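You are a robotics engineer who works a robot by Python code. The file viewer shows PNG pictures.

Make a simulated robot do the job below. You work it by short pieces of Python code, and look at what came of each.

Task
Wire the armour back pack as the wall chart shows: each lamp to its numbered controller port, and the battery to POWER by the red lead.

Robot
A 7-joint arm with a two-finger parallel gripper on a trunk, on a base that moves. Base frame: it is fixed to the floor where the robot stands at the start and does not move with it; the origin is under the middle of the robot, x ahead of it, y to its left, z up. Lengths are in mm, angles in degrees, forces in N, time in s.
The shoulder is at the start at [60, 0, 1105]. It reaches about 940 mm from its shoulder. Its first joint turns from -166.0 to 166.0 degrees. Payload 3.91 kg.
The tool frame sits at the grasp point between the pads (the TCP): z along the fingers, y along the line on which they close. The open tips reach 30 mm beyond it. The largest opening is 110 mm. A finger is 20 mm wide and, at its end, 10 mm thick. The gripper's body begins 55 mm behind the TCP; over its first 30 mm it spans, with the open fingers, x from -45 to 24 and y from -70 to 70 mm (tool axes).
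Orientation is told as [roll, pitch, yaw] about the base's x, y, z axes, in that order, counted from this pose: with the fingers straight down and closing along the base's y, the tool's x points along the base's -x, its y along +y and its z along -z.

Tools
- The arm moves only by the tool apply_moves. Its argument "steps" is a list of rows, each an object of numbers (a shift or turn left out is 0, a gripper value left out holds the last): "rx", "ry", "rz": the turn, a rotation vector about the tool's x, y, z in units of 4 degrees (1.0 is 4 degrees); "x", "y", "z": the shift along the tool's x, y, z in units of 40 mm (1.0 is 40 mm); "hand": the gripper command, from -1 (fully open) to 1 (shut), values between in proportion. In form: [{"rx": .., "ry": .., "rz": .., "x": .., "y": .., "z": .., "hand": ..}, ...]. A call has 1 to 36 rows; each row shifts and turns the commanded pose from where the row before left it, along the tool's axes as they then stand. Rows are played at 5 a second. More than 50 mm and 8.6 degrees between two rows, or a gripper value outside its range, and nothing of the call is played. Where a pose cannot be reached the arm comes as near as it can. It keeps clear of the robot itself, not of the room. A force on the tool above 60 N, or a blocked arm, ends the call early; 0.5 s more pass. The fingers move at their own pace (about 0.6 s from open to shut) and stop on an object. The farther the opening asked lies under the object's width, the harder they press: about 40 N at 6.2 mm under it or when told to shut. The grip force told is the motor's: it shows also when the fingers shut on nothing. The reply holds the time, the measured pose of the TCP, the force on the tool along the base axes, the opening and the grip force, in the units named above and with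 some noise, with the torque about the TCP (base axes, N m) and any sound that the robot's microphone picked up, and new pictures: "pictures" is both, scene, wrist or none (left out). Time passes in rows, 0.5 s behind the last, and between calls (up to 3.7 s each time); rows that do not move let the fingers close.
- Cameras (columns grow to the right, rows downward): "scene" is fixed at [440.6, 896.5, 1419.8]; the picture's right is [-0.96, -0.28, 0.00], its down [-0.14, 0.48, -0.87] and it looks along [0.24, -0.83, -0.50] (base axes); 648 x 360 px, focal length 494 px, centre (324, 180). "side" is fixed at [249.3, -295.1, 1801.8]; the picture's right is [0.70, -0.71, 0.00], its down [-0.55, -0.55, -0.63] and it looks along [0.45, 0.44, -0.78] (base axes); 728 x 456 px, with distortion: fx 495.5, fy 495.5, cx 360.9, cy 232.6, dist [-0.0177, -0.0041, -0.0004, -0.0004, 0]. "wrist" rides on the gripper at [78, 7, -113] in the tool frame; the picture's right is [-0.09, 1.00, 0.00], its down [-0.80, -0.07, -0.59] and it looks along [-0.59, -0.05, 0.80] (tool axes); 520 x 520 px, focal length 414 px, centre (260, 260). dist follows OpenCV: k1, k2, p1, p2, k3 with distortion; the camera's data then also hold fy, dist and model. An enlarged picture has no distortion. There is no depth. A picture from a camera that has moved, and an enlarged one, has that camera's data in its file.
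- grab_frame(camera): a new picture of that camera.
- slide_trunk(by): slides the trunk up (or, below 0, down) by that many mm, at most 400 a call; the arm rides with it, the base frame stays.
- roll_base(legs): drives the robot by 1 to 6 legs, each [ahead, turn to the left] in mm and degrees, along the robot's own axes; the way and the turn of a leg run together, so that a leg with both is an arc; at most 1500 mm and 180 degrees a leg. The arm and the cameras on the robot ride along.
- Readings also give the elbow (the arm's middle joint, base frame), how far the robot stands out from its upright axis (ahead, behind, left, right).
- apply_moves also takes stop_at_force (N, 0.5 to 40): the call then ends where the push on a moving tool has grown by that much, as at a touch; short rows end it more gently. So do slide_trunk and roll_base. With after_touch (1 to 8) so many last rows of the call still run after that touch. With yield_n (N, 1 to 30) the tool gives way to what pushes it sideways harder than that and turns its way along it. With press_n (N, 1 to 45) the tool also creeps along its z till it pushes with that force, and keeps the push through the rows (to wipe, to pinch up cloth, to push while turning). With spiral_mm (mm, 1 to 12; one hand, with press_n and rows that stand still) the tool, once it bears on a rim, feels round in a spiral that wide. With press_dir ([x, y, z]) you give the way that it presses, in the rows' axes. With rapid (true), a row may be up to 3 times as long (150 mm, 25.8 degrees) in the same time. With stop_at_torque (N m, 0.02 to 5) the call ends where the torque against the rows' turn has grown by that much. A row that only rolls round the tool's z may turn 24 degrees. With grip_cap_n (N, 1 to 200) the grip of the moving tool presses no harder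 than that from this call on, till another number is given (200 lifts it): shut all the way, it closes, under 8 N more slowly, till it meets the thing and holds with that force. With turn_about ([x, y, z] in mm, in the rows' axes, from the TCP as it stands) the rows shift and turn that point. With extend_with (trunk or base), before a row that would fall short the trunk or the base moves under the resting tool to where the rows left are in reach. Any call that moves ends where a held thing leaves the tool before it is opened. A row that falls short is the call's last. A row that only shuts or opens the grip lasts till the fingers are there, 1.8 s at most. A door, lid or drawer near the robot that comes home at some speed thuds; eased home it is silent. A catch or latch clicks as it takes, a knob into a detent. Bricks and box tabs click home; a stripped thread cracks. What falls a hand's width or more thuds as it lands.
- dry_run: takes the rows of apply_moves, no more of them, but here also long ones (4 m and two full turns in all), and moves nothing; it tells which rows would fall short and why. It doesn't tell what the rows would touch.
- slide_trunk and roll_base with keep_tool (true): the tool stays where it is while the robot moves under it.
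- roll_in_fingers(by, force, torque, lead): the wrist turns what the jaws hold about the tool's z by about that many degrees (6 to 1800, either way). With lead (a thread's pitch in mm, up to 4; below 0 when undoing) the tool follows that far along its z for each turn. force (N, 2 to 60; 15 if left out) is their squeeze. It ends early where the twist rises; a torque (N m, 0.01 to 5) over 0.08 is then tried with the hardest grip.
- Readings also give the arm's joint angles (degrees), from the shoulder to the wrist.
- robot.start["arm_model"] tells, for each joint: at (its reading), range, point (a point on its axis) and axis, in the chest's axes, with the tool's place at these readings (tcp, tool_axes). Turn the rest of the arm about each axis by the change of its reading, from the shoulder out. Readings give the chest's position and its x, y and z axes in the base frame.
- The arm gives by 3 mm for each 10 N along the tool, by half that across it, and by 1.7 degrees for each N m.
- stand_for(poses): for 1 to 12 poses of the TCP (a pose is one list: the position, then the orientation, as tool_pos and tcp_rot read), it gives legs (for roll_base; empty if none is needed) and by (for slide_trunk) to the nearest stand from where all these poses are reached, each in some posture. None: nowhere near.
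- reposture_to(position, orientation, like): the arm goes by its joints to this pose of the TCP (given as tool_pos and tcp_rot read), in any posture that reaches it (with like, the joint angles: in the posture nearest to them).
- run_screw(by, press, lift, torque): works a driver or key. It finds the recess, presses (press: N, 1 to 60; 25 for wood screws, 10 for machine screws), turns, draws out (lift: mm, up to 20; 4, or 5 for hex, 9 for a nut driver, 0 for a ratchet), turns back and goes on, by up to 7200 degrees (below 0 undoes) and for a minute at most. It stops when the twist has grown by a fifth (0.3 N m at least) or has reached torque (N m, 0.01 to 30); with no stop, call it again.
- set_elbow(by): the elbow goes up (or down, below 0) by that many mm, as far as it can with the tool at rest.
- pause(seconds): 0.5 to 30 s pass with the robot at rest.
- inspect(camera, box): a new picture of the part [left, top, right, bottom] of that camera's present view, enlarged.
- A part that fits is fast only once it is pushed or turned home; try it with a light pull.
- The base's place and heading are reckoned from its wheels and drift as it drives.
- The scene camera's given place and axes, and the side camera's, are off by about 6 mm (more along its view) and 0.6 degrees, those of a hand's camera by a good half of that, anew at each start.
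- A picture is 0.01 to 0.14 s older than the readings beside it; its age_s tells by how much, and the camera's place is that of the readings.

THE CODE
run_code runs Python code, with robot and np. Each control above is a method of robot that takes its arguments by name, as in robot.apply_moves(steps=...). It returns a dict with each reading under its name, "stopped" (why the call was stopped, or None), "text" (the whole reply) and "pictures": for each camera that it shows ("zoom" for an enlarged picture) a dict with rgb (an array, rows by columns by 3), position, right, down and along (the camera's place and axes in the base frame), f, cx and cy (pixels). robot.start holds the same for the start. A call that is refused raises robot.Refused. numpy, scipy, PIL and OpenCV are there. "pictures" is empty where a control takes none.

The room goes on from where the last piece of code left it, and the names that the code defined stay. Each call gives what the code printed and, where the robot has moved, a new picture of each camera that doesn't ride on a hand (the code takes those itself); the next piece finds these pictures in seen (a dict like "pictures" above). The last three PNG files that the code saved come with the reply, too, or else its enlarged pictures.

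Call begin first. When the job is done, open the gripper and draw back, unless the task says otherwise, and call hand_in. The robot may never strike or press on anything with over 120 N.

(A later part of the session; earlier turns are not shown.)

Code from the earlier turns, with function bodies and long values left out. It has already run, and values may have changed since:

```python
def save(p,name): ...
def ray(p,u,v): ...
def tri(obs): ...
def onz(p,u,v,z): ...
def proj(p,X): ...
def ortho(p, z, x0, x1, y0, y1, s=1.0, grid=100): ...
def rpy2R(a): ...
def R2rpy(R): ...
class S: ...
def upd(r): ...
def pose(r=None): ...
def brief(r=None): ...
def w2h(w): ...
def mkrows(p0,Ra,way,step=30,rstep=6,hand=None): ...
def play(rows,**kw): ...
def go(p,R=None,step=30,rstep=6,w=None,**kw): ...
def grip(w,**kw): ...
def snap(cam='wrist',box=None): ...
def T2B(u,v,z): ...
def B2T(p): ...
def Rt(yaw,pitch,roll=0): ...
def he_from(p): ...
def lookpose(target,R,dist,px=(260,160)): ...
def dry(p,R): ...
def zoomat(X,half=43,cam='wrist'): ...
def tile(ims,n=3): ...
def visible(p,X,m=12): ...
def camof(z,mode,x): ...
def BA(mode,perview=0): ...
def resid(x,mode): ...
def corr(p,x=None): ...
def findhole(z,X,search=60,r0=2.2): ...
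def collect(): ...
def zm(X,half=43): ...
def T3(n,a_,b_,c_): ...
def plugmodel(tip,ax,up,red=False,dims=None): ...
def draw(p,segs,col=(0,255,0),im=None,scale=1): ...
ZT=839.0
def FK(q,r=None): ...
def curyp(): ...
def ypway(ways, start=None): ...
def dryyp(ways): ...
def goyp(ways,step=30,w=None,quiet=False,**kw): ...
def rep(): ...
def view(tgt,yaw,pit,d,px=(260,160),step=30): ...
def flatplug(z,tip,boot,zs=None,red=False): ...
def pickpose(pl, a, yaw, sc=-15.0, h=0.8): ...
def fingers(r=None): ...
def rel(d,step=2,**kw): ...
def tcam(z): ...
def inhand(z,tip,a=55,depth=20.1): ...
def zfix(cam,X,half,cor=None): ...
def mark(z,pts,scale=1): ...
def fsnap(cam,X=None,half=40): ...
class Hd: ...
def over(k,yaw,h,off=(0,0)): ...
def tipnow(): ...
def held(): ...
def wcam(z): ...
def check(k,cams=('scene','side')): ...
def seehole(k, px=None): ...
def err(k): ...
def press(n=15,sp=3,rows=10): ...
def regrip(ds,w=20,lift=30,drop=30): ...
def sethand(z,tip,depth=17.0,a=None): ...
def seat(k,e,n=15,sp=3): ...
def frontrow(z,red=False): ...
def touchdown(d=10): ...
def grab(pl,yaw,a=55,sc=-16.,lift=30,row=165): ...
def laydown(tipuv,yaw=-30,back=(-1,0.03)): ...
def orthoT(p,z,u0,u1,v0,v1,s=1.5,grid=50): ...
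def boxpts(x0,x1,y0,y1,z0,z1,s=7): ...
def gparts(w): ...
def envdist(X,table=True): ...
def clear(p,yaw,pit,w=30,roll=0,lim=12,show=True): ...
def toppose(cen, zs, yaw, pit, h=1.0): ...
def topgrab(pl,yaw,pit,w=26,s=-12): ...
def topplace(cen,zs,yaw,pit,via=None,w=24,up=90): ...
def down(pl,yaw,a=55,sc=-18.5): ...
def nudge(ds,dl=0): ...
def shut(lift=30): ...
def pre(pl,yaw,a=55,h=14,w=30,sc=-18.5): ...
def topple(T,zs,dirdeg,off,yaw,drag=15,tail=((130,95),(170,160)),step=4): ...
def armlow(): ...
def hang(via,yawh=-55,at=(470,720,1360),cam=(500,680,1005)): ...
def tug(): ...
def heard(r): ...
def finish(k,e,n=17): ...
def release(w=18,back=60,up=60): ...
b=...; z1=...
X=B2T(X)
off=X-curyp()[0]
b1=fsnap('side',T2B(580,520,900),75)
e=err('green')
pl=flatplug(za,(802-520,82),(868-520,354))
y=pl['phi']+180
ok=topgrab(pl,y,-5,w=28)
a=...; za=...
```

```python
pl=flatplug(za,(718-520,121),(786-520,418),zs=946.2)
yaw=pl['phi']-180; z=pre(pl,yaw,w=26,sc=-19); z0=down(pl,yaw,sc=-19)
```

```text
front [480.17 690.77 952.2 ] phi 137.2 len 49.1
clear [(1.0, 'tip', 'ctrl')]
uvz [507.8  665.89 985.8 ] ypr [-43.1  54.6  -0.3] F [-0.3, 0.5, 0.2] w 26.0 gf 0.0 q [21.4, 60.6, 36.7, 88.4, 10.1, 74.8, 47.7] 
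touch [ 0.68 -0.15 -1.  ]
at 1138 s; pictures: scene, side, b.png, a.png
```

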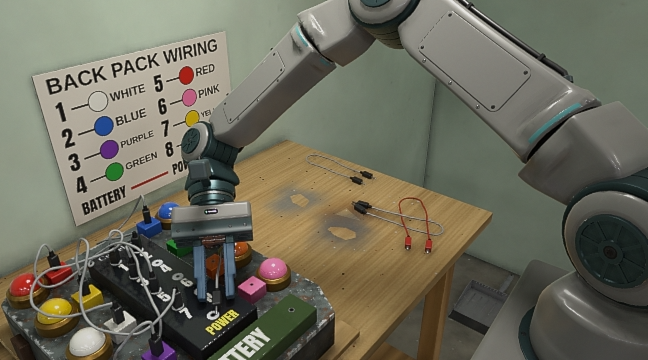

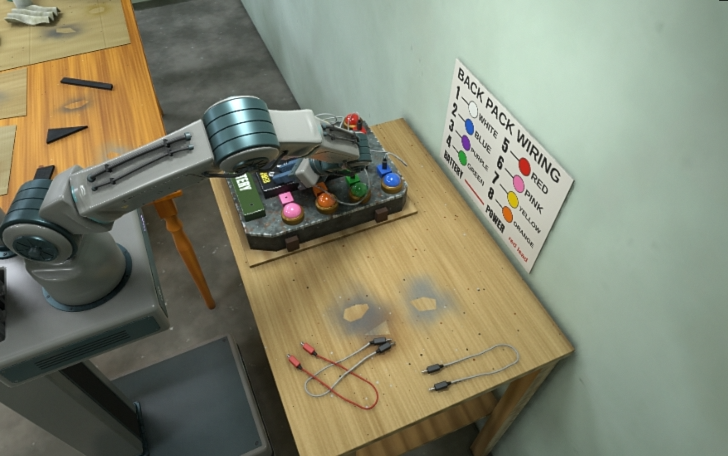

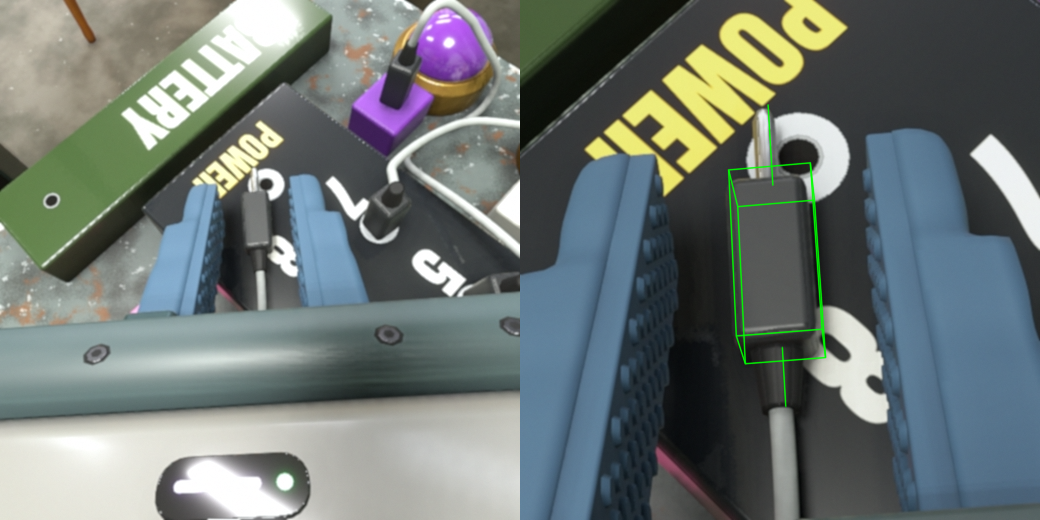

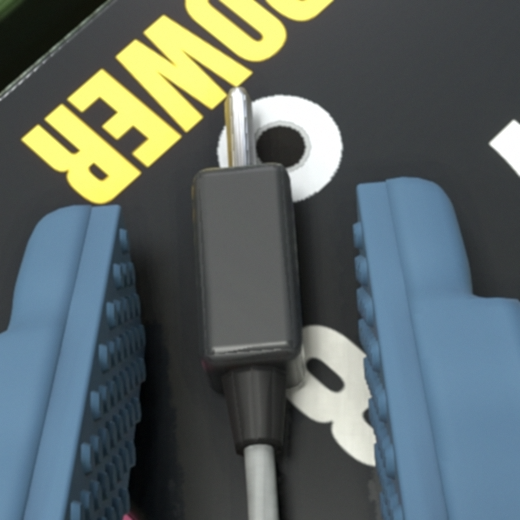

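```python
z1=shut(); sethand(z1,(234,86))
W=[((520,650,1090),-40,20),((600,560,1170),-30,-35),((740,460,1120),-30,-35),((800,450,1060),-30,-35)]
print(dryyp(W))
r=goyp(W,step=12,stop_at_force=4); b1=fsnap('side',T2B(640,600,960),75)
if not r['stopped']:
    goyp([((740,560,1070),-25,-35),(over('4',-15,75)+[30,-20,0],-15,-35),(over('4',-15,65),-15,-35),(over('4',-15,30),-15,-35)],step=10,stop_at_force=4); clear(over('4',-15,-14),-15,-37,18)
    goyp([(over('4',-15,5),-15,-35)],step=8,stop_at_force=4)
    e=err('4'); z=check('4'); tile([b1,fsnap('side',T2B(640,600,960),75)],2).save('b.png')
```

```text
uvz [ 507.43  663.9  1001.2 ] ypr [-42.9  55.2   0. ] F [-0.07, 0.2, 0.04] w 10.7 gf 40.2 q [21.8, 59.0, 36.9, 88.7, 11.1, 76.1, 47.7] 
H.t [14.97 -0.5  51.02]
every row is in reach
uvz [ 802.03  454.75 1058.1 ] ypr [-29.8 -34.8   0.4] F [-0.2, -0.2, -0.2] w 10.7 gf 39.7 q [9.6, 52.0, 14.2, 69.4, -47.6, 35.8, 60.6] 
uvz [ 610.62  683.2  1025.3 ] ypr [-15.3 -34.9  -0.4] F [-1.0, 0.9, 0.7] w 10.7 gf 39.8 q [-21.7, 34.3, 1.8, 110.0, -73.1, 23.6, 105.1] 
clear [(4.8, 'finger', 'plug3'), (6.6, 'tip', 'ctrl'), (9.3, 'tip', 'plug3')]
uvz [ 610.93  684.84 1002.8 ] ypr [-15.  -34.9   0.5] F [0.4, 0.6, 0.4] w 10.7 gf 40.1 q [-24.0, 37.1, -1.5, 110.4, -79.3, 20.3, 112.5] 
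tip-hole [0.5  1.67 5.77] (reading [0.85 1.79 6.17] ) [ 54.28 266.13 265.31   2.34]
tip-socket [0.85 1.79 6.17] F [-0.05, 0.13, -0.28]
at 1179 s; pictures: scene, side, a.png, b.png
```

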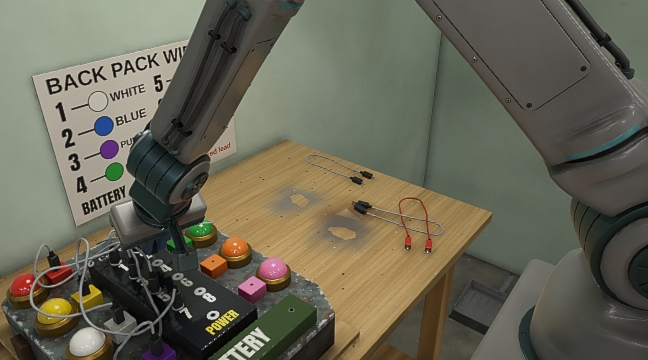

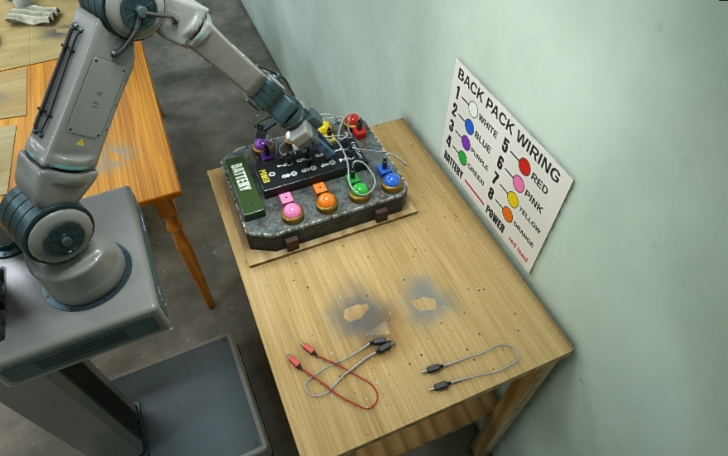

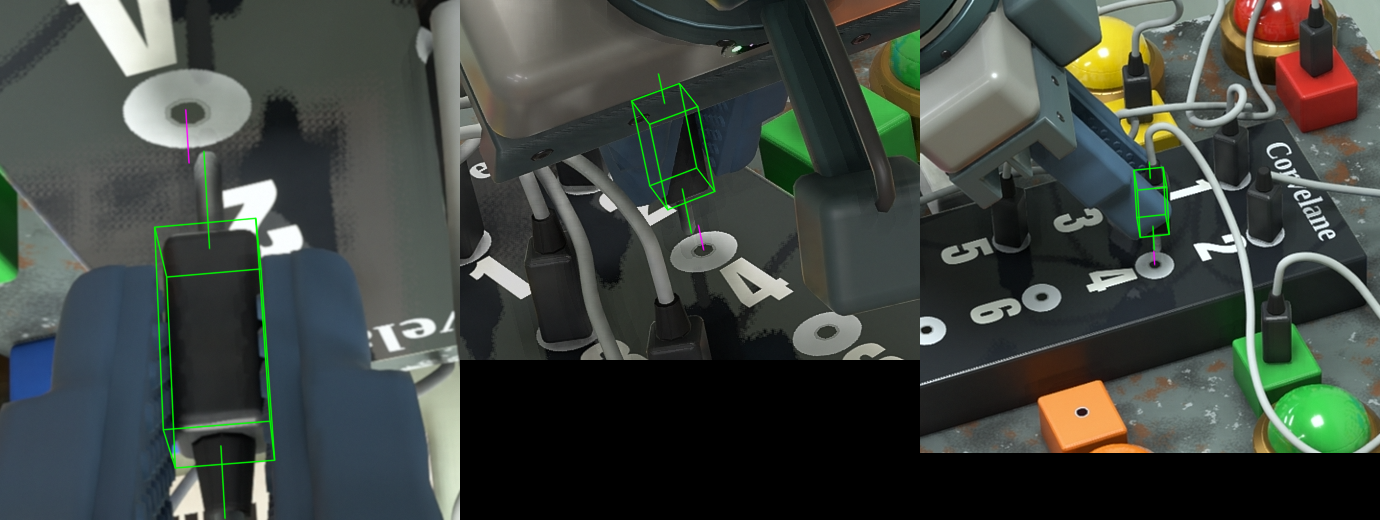

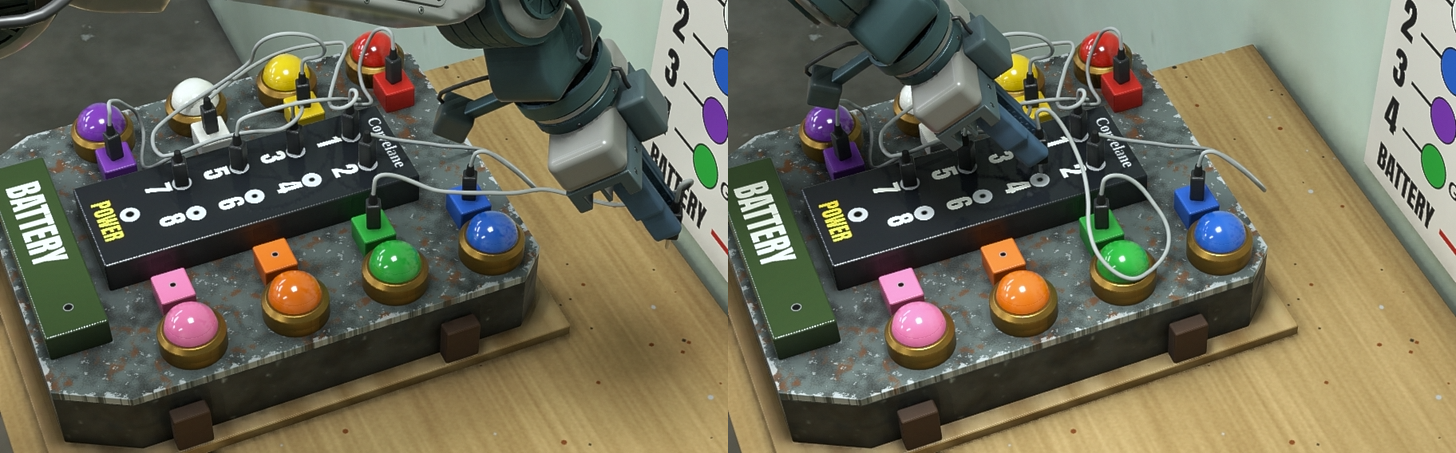

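```python
if finish('4',e):
    goyp([((560,450,1120),-10,0)],w=60,quiet=True)
    a=view((590,170,845),-20,10,320); za=zm(T2B(630,115,845),70); zb=zm(T2B(550,235,845),70); rep(); tile([a,za,zb],3).save('a.png')
```

```text
tip-hole [ 0.13 -0.81  2.96] (reading [-0.18  0.07  2.17] ) [ 52.72 268.19 245.76   2.27]
uvz [607.86 682.82 981.1 ] ypr [-14.9 -36.3   0.1] F [-1.57, 0.85, 6.5] w 10.7 gf 39.5 q [-26.5, 39.3, -4.1, 111.5, -90.2, 19.7, 124.7] STOP:stopped in row 10: it sank and bears again, or is held from two sides; the commanded pose is now the measured one
    ['the tool went since the first touch: [-1.6, 1.5, -13.0]', 'heard: snap', 'stopped in row 10: it sank and bears again, or is held from two sides; the commanded pose is now the measured one']
depth [ -1.43  -0.88 -15.1 ] F [-3.09, 0.8, 3.65] SNAP
uvz [ 573.53  692.2  1087.9 ] ypr [-14.9 -36.4  -0. ] F [-0.4, 0.1, 0.5] w 17.7 gf 0.1 q [-23.0, 24.2, 3.7, 115.3, -66.7, 27.1, 99.5] 
uvz [ 579.98  179.72 1028.5 ] ypr [-19.8   9.9   0. ] F [-0.12, -0.13, 0.09] w 60.1 gf 0.1 q [42.7, 54.9, 18.4, 63.6, -17.3, 73.8, -3.4]
at 1197 s; pictures: scene, side, c.png, a.png
```

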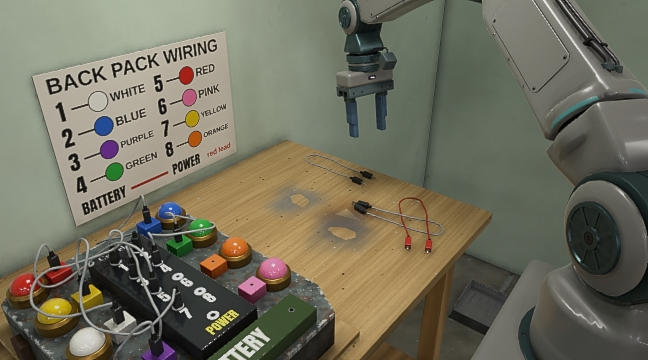

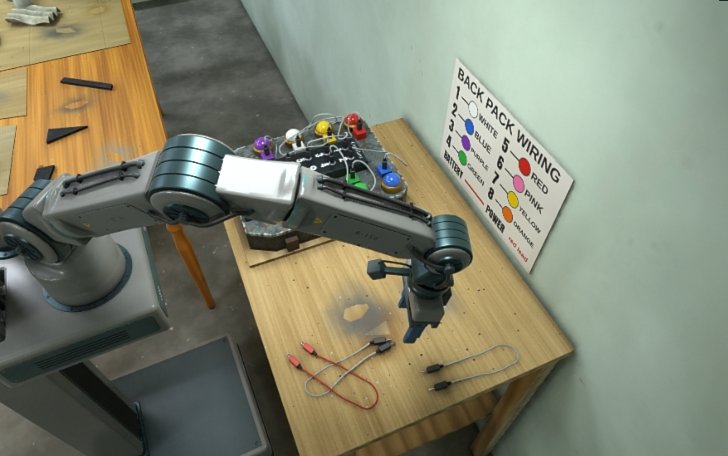

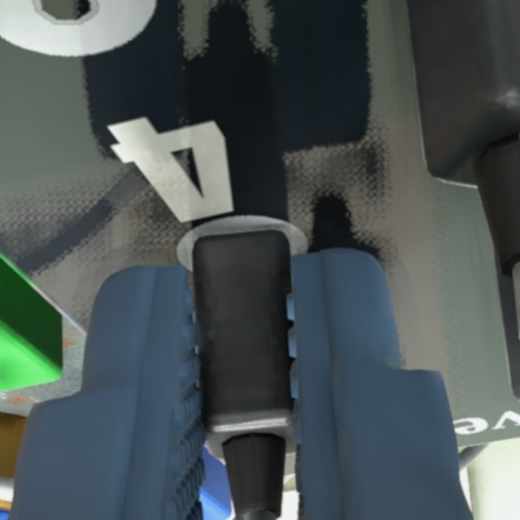

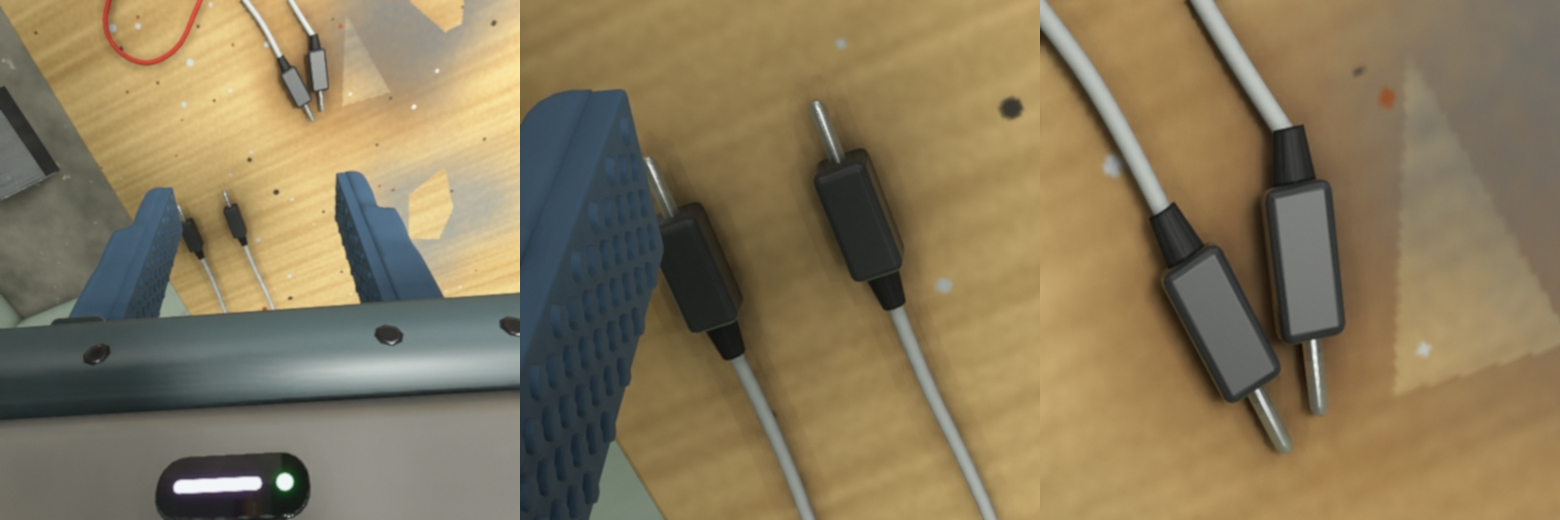

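```python
p7r=flatplug(zb,(1288-1040,451),(1161-1040,209)); p7l=flatplug(zb,(1320-1040,415),(1289-1040,126))
pl=flatplug(za,(646-520,157),(735-520,356))
y=(pl['phi']+360)%360-180; print(y)
g=toppose(B2T(pl['front']-pl['ax']*12),ZT,y,-15); print(dryyp([(g+[-25,0,100],y,-15),(g,y,-15)]))
ok=topgrab(pl,y,-15,w=28); armlow()
if ok:
    topplace((590,390),ZT,-70,-15,via=[((620,110,930),y,-15),((605,280,930),-50,-15),((590,390,910),-70,-15)],w=22)
    a=view((590,385,845),-70,10,290); za=zm(T2B(590,385,845),70); tile([a,za],2).save('a.png')
```

```text
front [568.93 218.07 845.  ] phi 6.4 len 48.8
front [565.57 231.11 845.  ] phi -14.6 len 49.1
front [611.01  98.44 845.  ] phi 174.0 len 49.3
-5.950146430406221
every row is in reach
clear []
uvz [615.75  96.46 872.2 ] ypr [ -5.8 -15.2  -0. ] F [-0.8, 1.1, 1.7] w 28.1 gf 0.3 q [52.6, 69.9, 24.0, 64.0, -21.4, 37.3, -23.8] 
uvz [614.11  97.3  886.3 ] ypr [ -5.8 -15.2  -0. ] F [-0.3, -0.4, -0.1] w 10.8 gf 39.8 q [52.9, 68.4, 24.2, 64.6, -21.0, 38.3, -23.8] 
arm clear 181 table elbow [ 296.53  240.31 1271.18]
clear []
uvz [588.08 398.99 885.5 ] ypr [-70.  -15.4   0. ] F [0.0, 0.5, -0.3] w 10.8 gf 40.2 q [-2.3, 51.9, -14.9, 101.4, -5.8, 21.0, 69.8] 
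uvz [587.18 395.92 871.7 ] ypr [-69.8 -14.8  -0.1] F [0.3, -0.1, -0.2] w 10.8 gf 40.1 q [-1.4, 53.6, -14.3, 100.6, -5.5, 20.3, 69.4]
at 1228 s; pictures: scene, side, b.png, a.png
```

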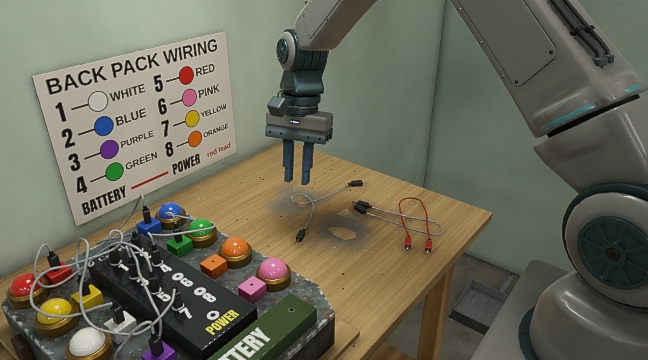

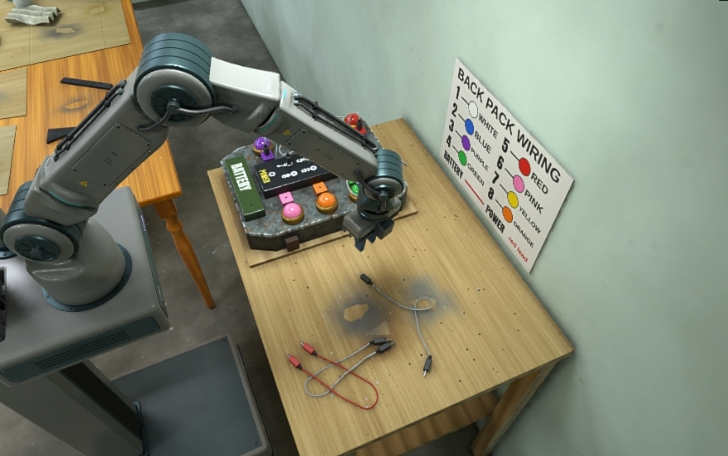

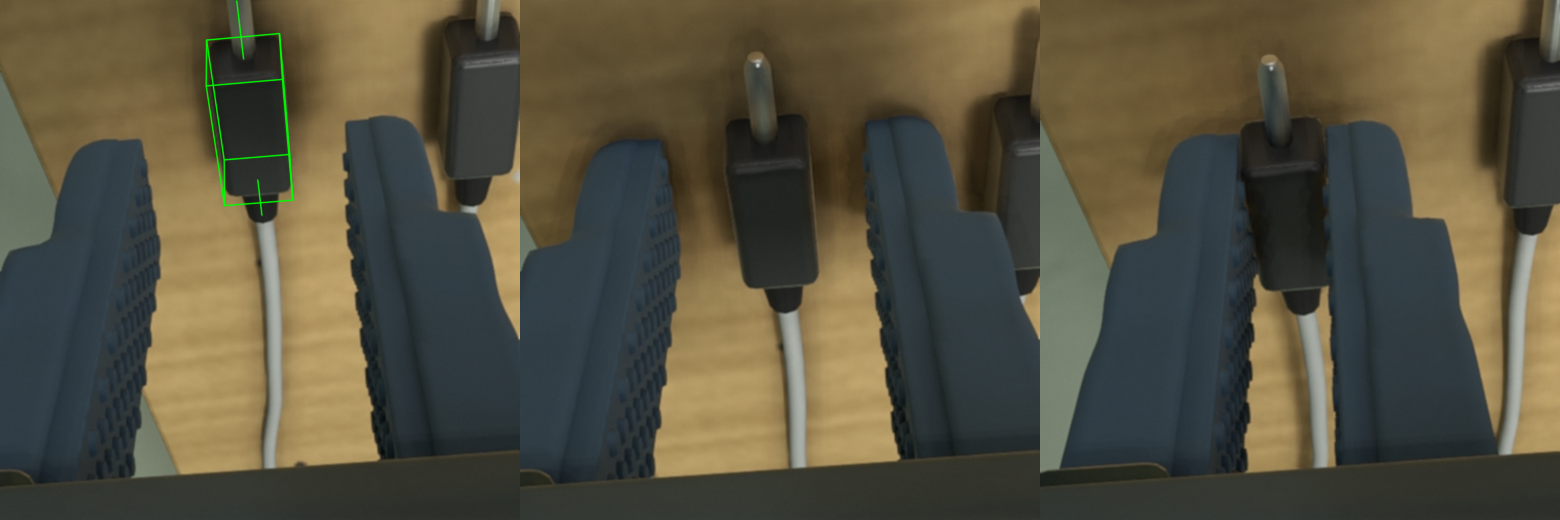

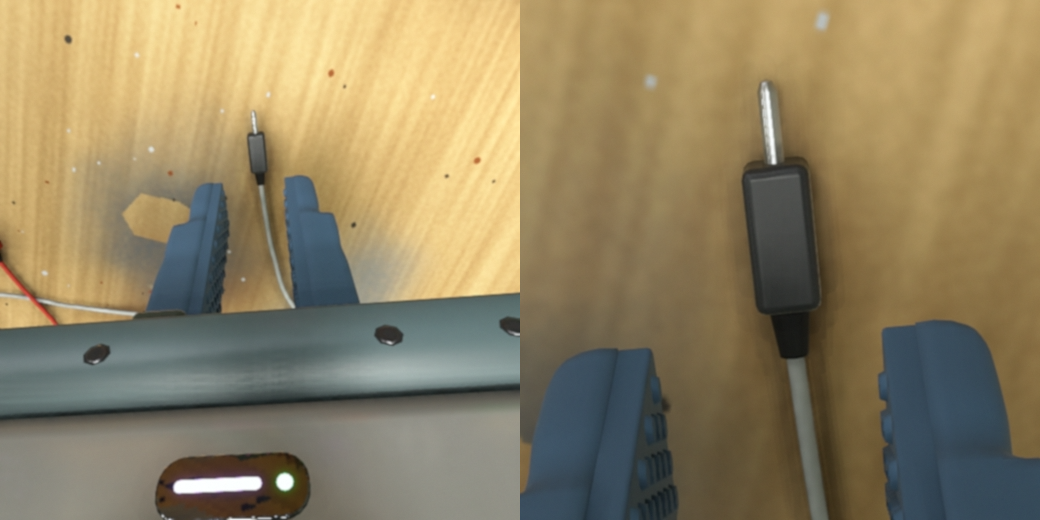

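```python
pl=flatplug(za,(766-520,80),(795-520,357))
yaw=pl['phi']-180; g=pickpose(pl,55,yaw,-18.5); t=dryyp([(g+[0,0,70],yaw,55),(g,yaw,55)]); print(t)
if 'every row' in t:
    z=pre(pl,yaw,w=28); armlow()
    z1=grab(pl,yaw,sc=-18.5)
    if z1 is not None:
        fr=frontrow(z1); sethand(z1,(235,fr[0]-81))
        a,b=hang([((620,320,1020),yaw,20),((610,300,1230),-70,-20),((540,450,1330),-70,-35)],yawh=-70,at=(455,725,1360),cam=(475,675,1005))
```

```text
front [585.09 400.94 845.  ] phi 110.6 len 49.4
every row is in reach
clear []
uvz [599.4  365.59 881.7 ] ypr [-69.8  54.9  -0.1] F [0.3, 0.2, -0.6] w 27.4 gf 0.2 q [33.4, 80.8, 12.4, 49.1, 22.5, 93.4, 36.4] 
arm clear 94 table elbow [ 384.77  321.34 1188.46]
touch [1.55 0.51 0.5 ]
front (np.int32(175), np.float64(240.65646113579646), np.int32(175))
uvz [598.   365.34 895.2 ] ypr [-69.2  54.9  -0.2] F [-0.28, -0.42, -0.35] w 10.5 gf 40.3 q [33.6, 78.6, 12.4, 51.1, 22.5, 93.8, 36.3] 
(np.int32(177), np.float64(243.26475632018588), np.int32(200))
H.t [14.13 -0.45 49.82]
uvz [ 455.3   724.34 1362.6 ] ypr [-70.3 -34.4   0.4] F [-0.6, -0.3, 0.1] w 10.5 gf 40.1 q [-36.2, 13.0, 5.0, 82.1, -33.2, 97.8, 111.5]
at 1259 s; pictures: scene, side, a.png, b.png
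```

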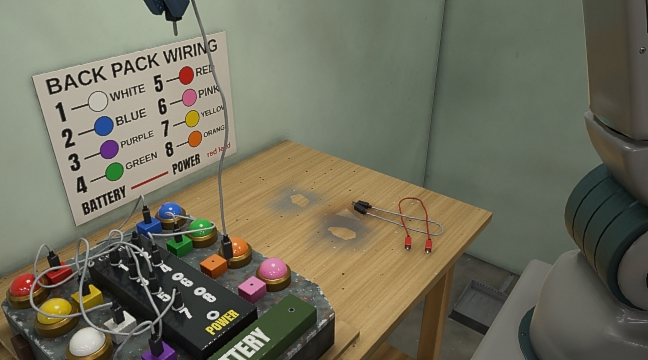

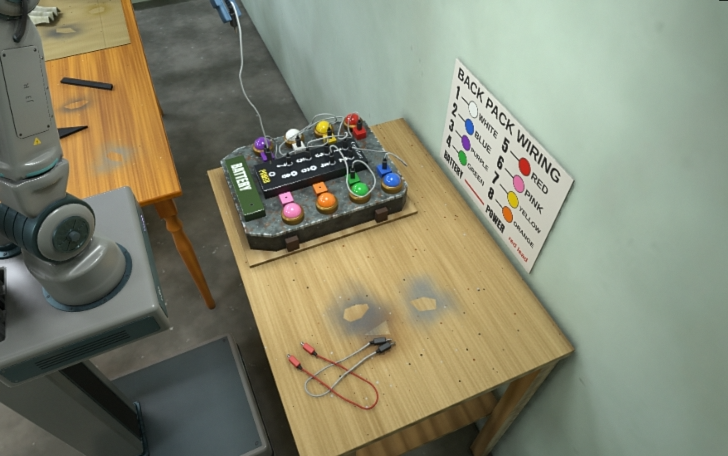

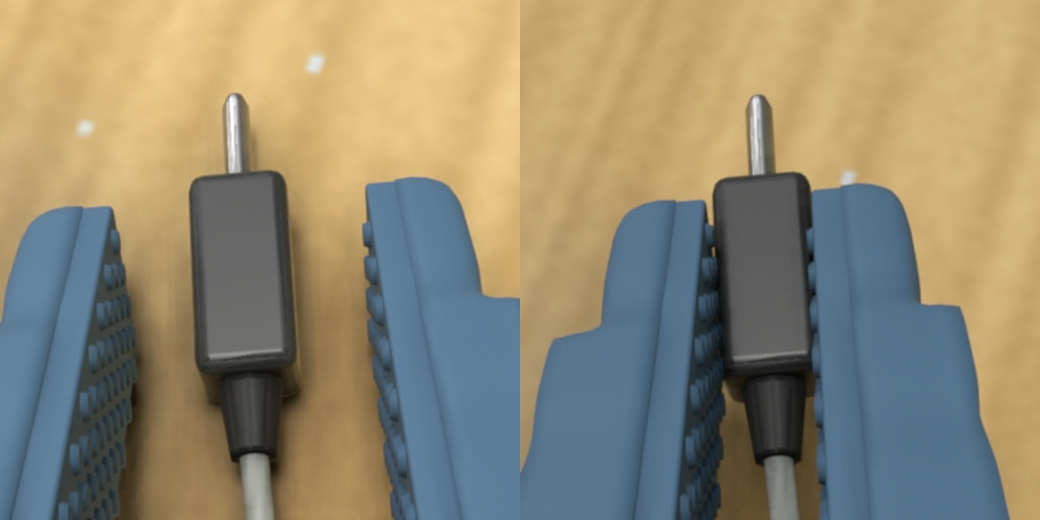

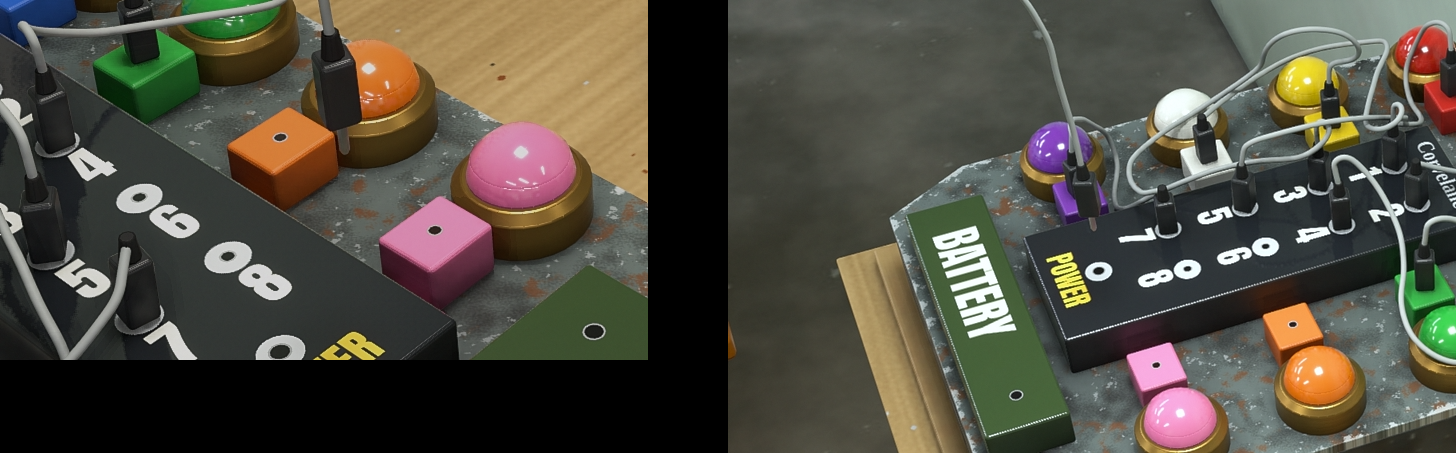

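```python
sethand(z1,(237,94))
for y in (0,-15,-25,-35,-45): print(y,end=' '); clear(over('6',y,-14),y,-37,18)
X,e=tri([(a,345,154),(b,1094-728,232)]); X=B2T(X); off=X-curyp()[0]; print(X,e,off)
topple((462,712),946.2,-92,off,-70,drag=18)
save(fsnap('side',T2B(520,640,960),60),'b.png')
```

```text
H.t [14.28 -0.18 50.04]
0 clear [(5.4, 'tip', 'ctrl'), (8.7, 'finger', 'plug5'), (10.8, 'tip', 'plug5')]
-15 clear [(4.7, 'finger', 'plug5'), (5.4, 'tip', 'ctrl'), (9.7, 'tip', 'plug5')]
-25 clear [(2.6, 'finger', 'plug5'), (5.4, 'tip', 'ctrl'), (7.5, 'tip', 'plug5')]
-35 clear [(-0.6, 'finger', 'plug5'), (4.3, 'tip', 'plug5'), (5.4, 'tip', 'ctrl')]
-45 clear [(-3.0, 'finger', 'plug5'), (1.1, 'tip', 'plug5'), (5.4, 'tip', 'ctrl')]
[ 472.89  666.05 1010.16] [0.24, 0.24] [  17.43  -58.15 -352.44]
uvz [ 438.42  583.39 1138.5 ] ypr [-69.9 -34.8  -0.2] F [0.3, 0.7, -0.5] w 10.5 gf 39.5 q [-27.9, 10.8, -2.1, 124.5, -41.5, 57.4, 123.7]
at 1278 s; pictures: scene, side, b.png
```

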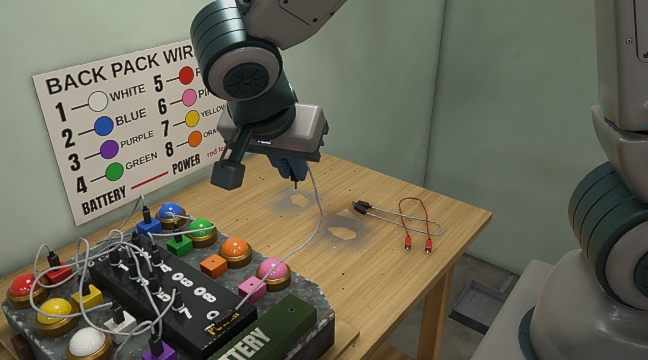

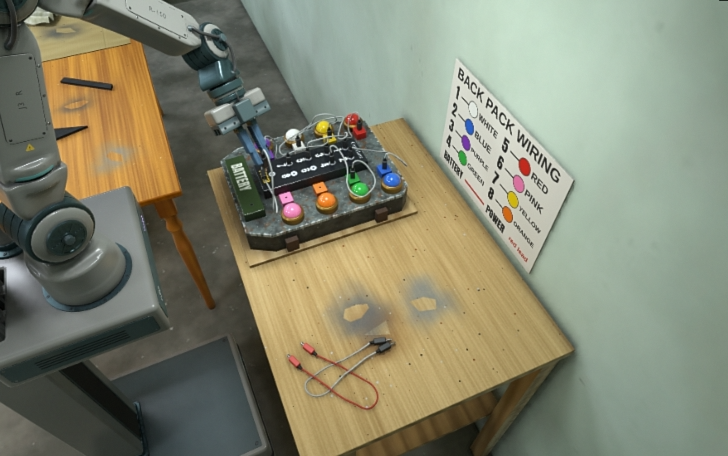

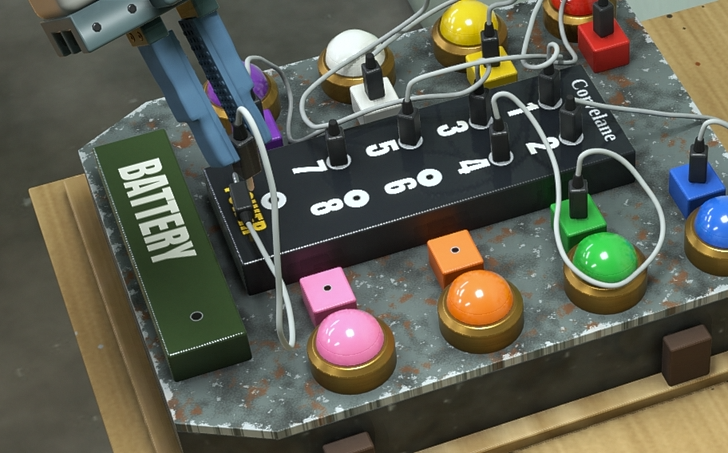

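```python
goyp([((480,565,1070),-70,-35),((530,610,1050),-55,-35),(over('6',-22,45)+[0,-20,0],-22,-35),(over('6',-22,30),-22,-35)],step=10,stop_at_force=4)
goyp([(over('6',-22,5),-22,-35)],step=8,stop_at_force=4)
e=err('6'); z=check('6'); save(fsnap('side',T2B(520,640,960),60),'b.png')
```

```text
uvz [ 560.82  687.1  1026.3 ] ypr [-21.9 -35.    0.1] F [-0.3, 1.1, -0.5] w 10.5 gf 40.5 q [-28.3, 30.8, -1.4, 117.0, -73.3, 26.5, 116.1] 
uvz [561.77 684.24 999.  ] ypr [-21.9 -35.    0.1] F [0.4, 0.2, 0.3] w 10.5 gf 40.2 q [-30.2, 34.0, -3.9, 117.4, -79.2, 24.3, 123.3] 
tip-hole [ 0.9  -1.33  4.29] (reading [ 0.56 -1.54  3.97] ) [ 44.9  255.7  252.98   2.35]
tip-socket [ 0.65 -1.31  3.87] F [0.21, -0.23, -0.03]
at 1290 s; pictures: scene, side, a.png, b.png
```

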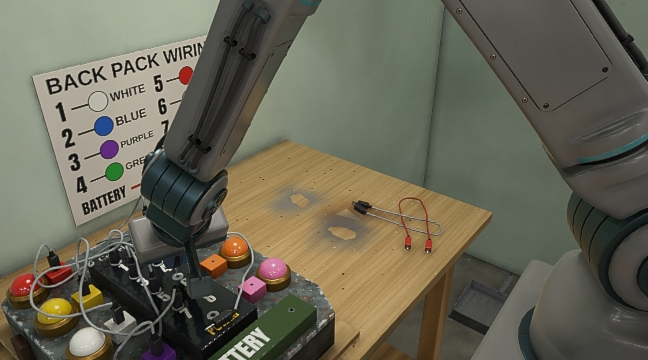

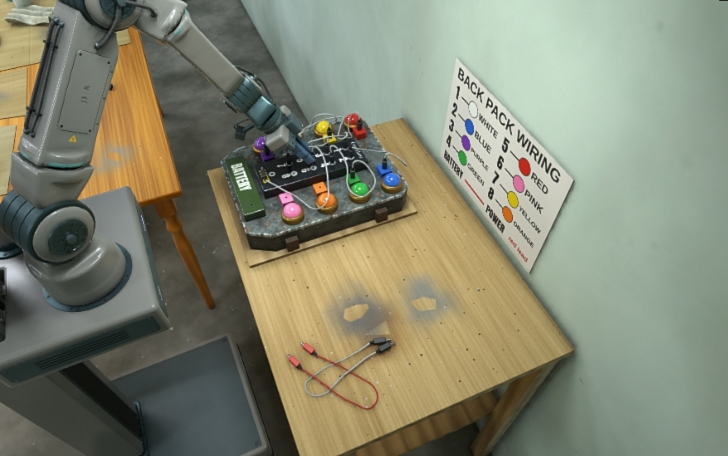

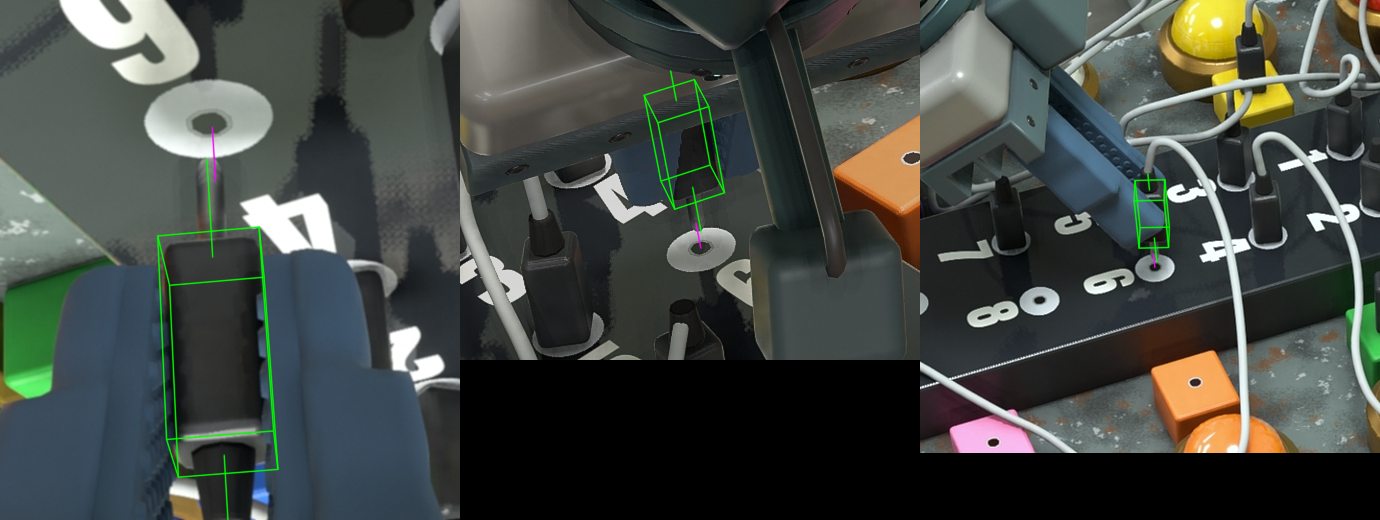

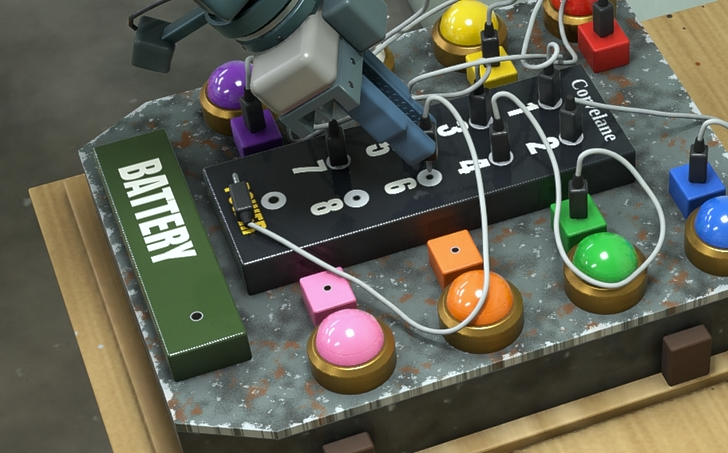

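```python
if finish('6',e):
    grip(40)
    a=view((458,700,952),-80,0,260); za=zm(T2B(458,700,952),70); tile([a,za],2).save('a.png')
```

```text
tip-hole [-1.47  1.14  3.74] (reading [-1.62  0.59  3.87] ) [ 57.31 251.69 264.72   2.32]
tip-hole [0.43 0.69 1.94] (reading [0.76 1.33 1.97] ) [ 43.78 270.34 259.     2.33]
uvz [559.47 686.97 980.4 ] ypr [-21.7 -36.2  -0.4] F [-1.3, 0.46, 5.73] w 10.5 gf 39.6 q [-32.8, 36.9, -6.2, 117.5, -85.8, 24.0, 131.7] STOP:stopped in row 10: it sank and bears again, or is held from two sides; the commanded pose is now the measured one
    ['the tool went since the first touch: [-0.6, 0.8, -9.5]', 'heard: snap', 'stopped in row 10: it sank and bears again, or is held from two sides; the commanded pose is now the measured one']
depth [ -0.62   0.48 -14.66] F [-2.34, 1.33, 3.34] SNAP
uvz [ 527.32  699.73 1087.2 ] ypr [-21.8 -36.1  -0.3] F [-0.7, 0.2, -0.2] w 17.7 gf 0.0 q [-30.6, 21.5, 1.0, 119.9, -64.0, 32.9, 108.2]
at 1304 s; pictures: scene, side, c.png, a.png
```

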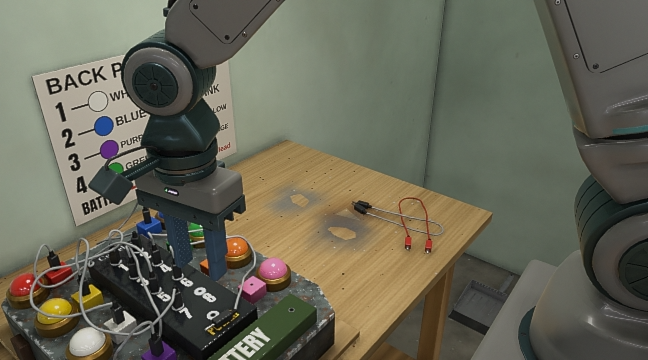

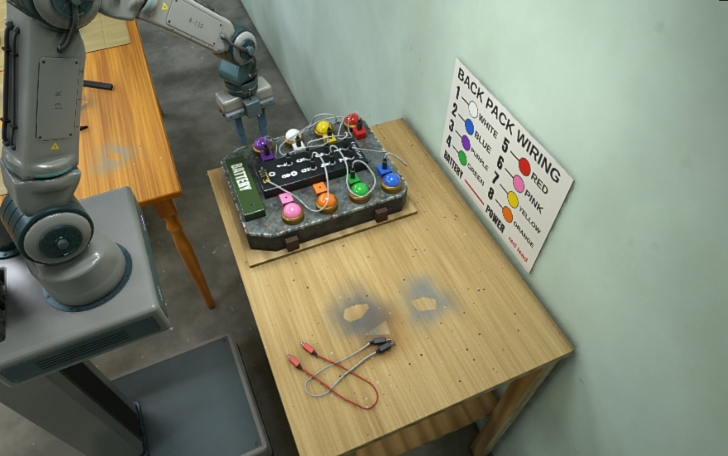

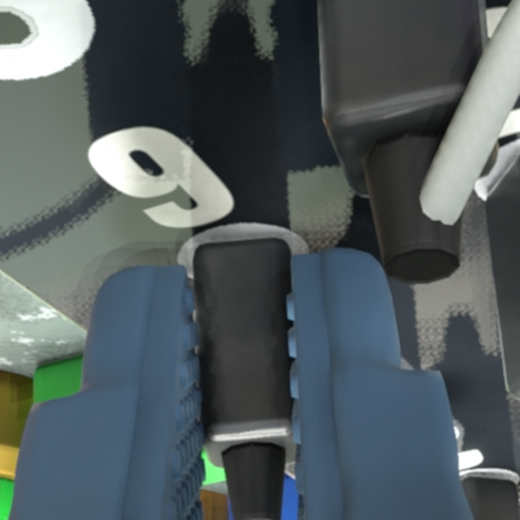

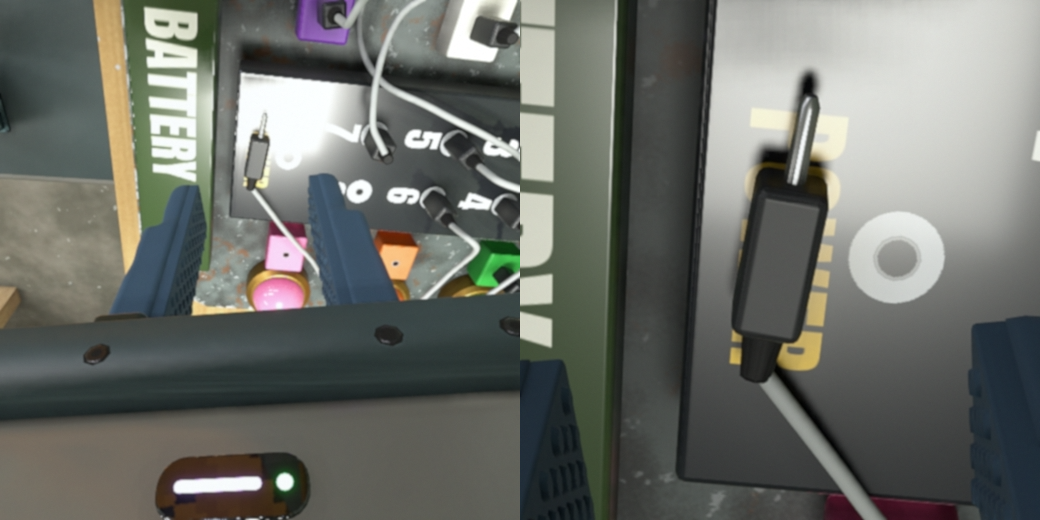

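```python
pl=flatplug(za,(813-520,95),(755-520,378),zs=946.2)
yaw=pl['phi']-180; z=pre(pl,yaw,w=24,sc=-19.3); armlow(); z0=down(pl,yaw,sc=-19.3)
```

```text
front [459.1  713.49 952.2 ] phi 83.7 len 49.3
clear [(1.0, 'tip', 'ctrl'), (7.9, 'tip', 'batt')]
uvz [455.57 675.71 986.9 ] ypr [-97.   55.   -0.6] F [0.0, 0.0, -0.5] w 23.7 gf 0.1 q [41.2, 50.0, 45.2, 129.1, 63.2, 24.9, 28.5] 
arm clear 98 lamp elbow [ 312.33  341.94 1385.64]
touch [ 0.35 -0.12 -1.7 ]
at 1313 s; pictures: scene, side, b.png, a.png
```

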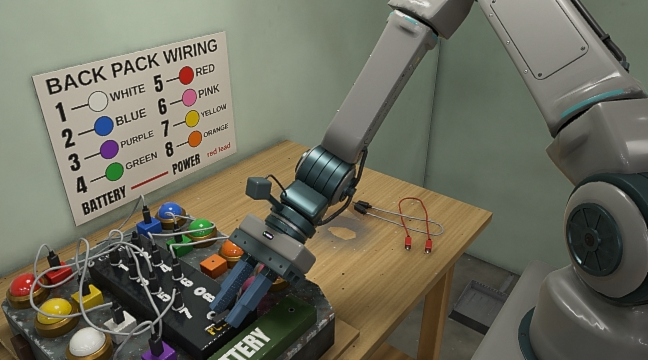

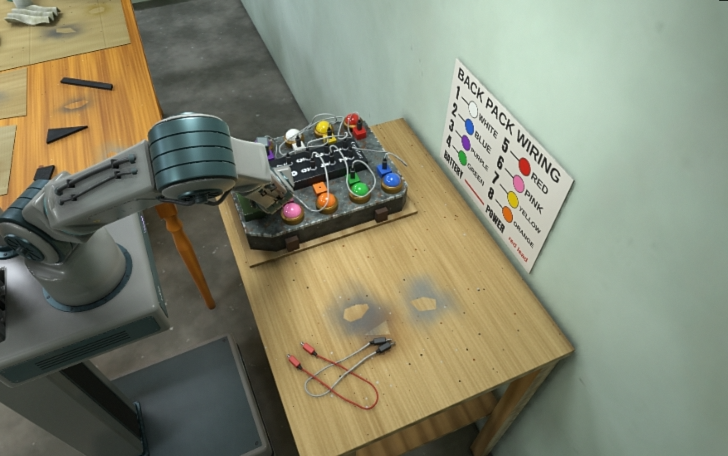

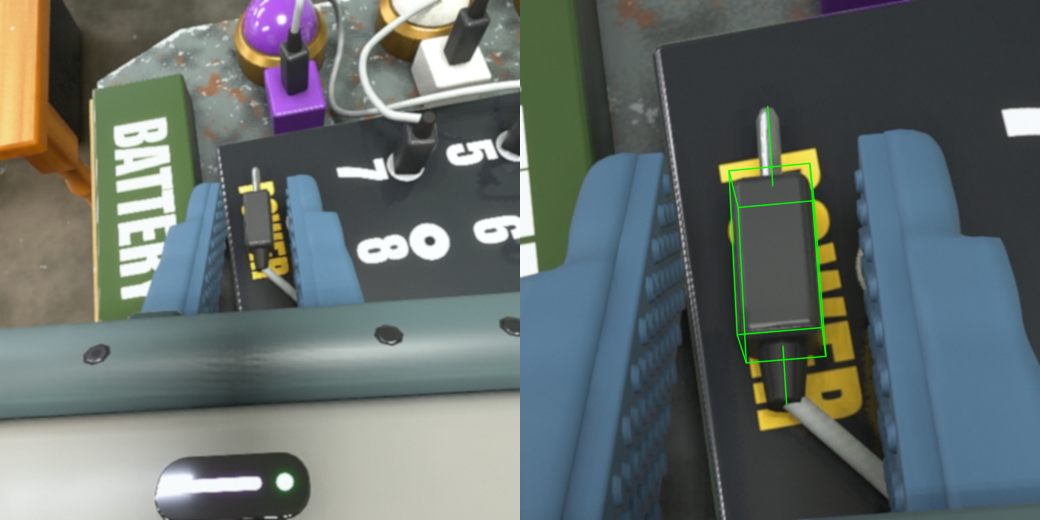

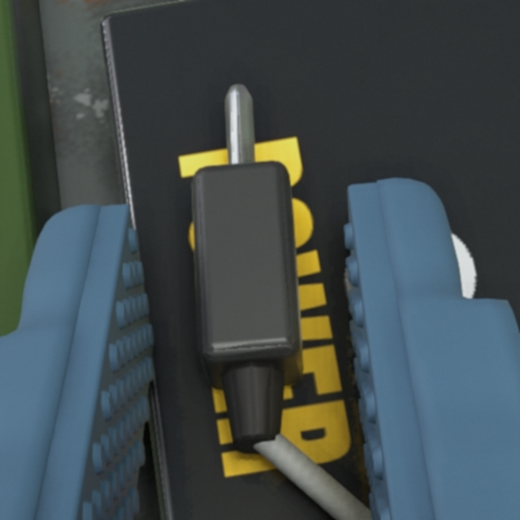

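```python
rel((0,0,0.7),step=0.7)
z1=shut(); sethand(z1,(234,84),depth=17.4)
W=[((460,660,1080),-90,20),((500,560,1140),-70,-35),((590,450,1070),-60,-35)]
print(dryyp(W))
r=goyp(W,step=12,stop_at_force=4); b1=fsnap('side',T2B(540,600,960),70)
if not r['stopped']:
    goyp([((520,480,1020),-60,-35),((480,550,1035),-55,-35),(over('pink',-50,35),-50,-35)],step=10,stop_at_force=4); clear(over('pink',-50,-14),-50,-37,18)
    goyp([(over('pink',-50,5),-50,-35)],step=8,stop_at_force=4)
    e=err('pink'); za=z1; z=check('pink'); tile([z1,b1,fsnap('side',T2B(540,600,960),70)],3).save('b.png')
```

```text
uvz [ 453.07  677.6  1000.6 ] ypr [-95.9  55.4   0.2] F [-0.16, 0.04, -0.65] w 10.6 gf 39.8 q [41.5, 47.4, 45.6, 129.6, 62.8, 26.8, 29.9] 
H.t [14.97 -0.51 51.72]
every row is in reach
uvz [ 591.77  449.03 1071.9 ] ypr [-59.5 -35.   -0.7] F [0.4, 0.0, 0.1] w 10.6 gf 39.8 q [-4.7, 28.8, -2.4, 109.7, -53.9, 38.1, 106.1] 
uvz [ 474.21  633.42 1022.3 ] ypr [-49.9 -35.1   0.1] F [0.6, -0.2, 0.0] w 10.8 gf 40.3 q [-30.3, 26.7, -0.4, 126.5, -63.3, 39.3, 135.6] 
clear [(7.3, 'tip', 'block'), (10.1, 'tip', 'ctrl'), (11.0, 'tip', 'lamp')]
uvz [476.7  633.14 994.1 ] ypr [-49.9 -35.1   0.1] F [0.6, 0.0, -0.7] w 10.8 gf 39.9 q [-30.2, 30.7, -0.4, 126.4, -67.8, 37.7, 141.3] 
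tip-hole [ 2.11 -0.81  6.1 ] (reading [ 1.88 -0.15  5.19] ) [ 68.42 260.91 245.32   2.37]
tip-socket [ 1.85 -0.17  5.19] F [-0.33, 0.21, -0.06]
at 1345 s; pictures: scene, side, a.png
```

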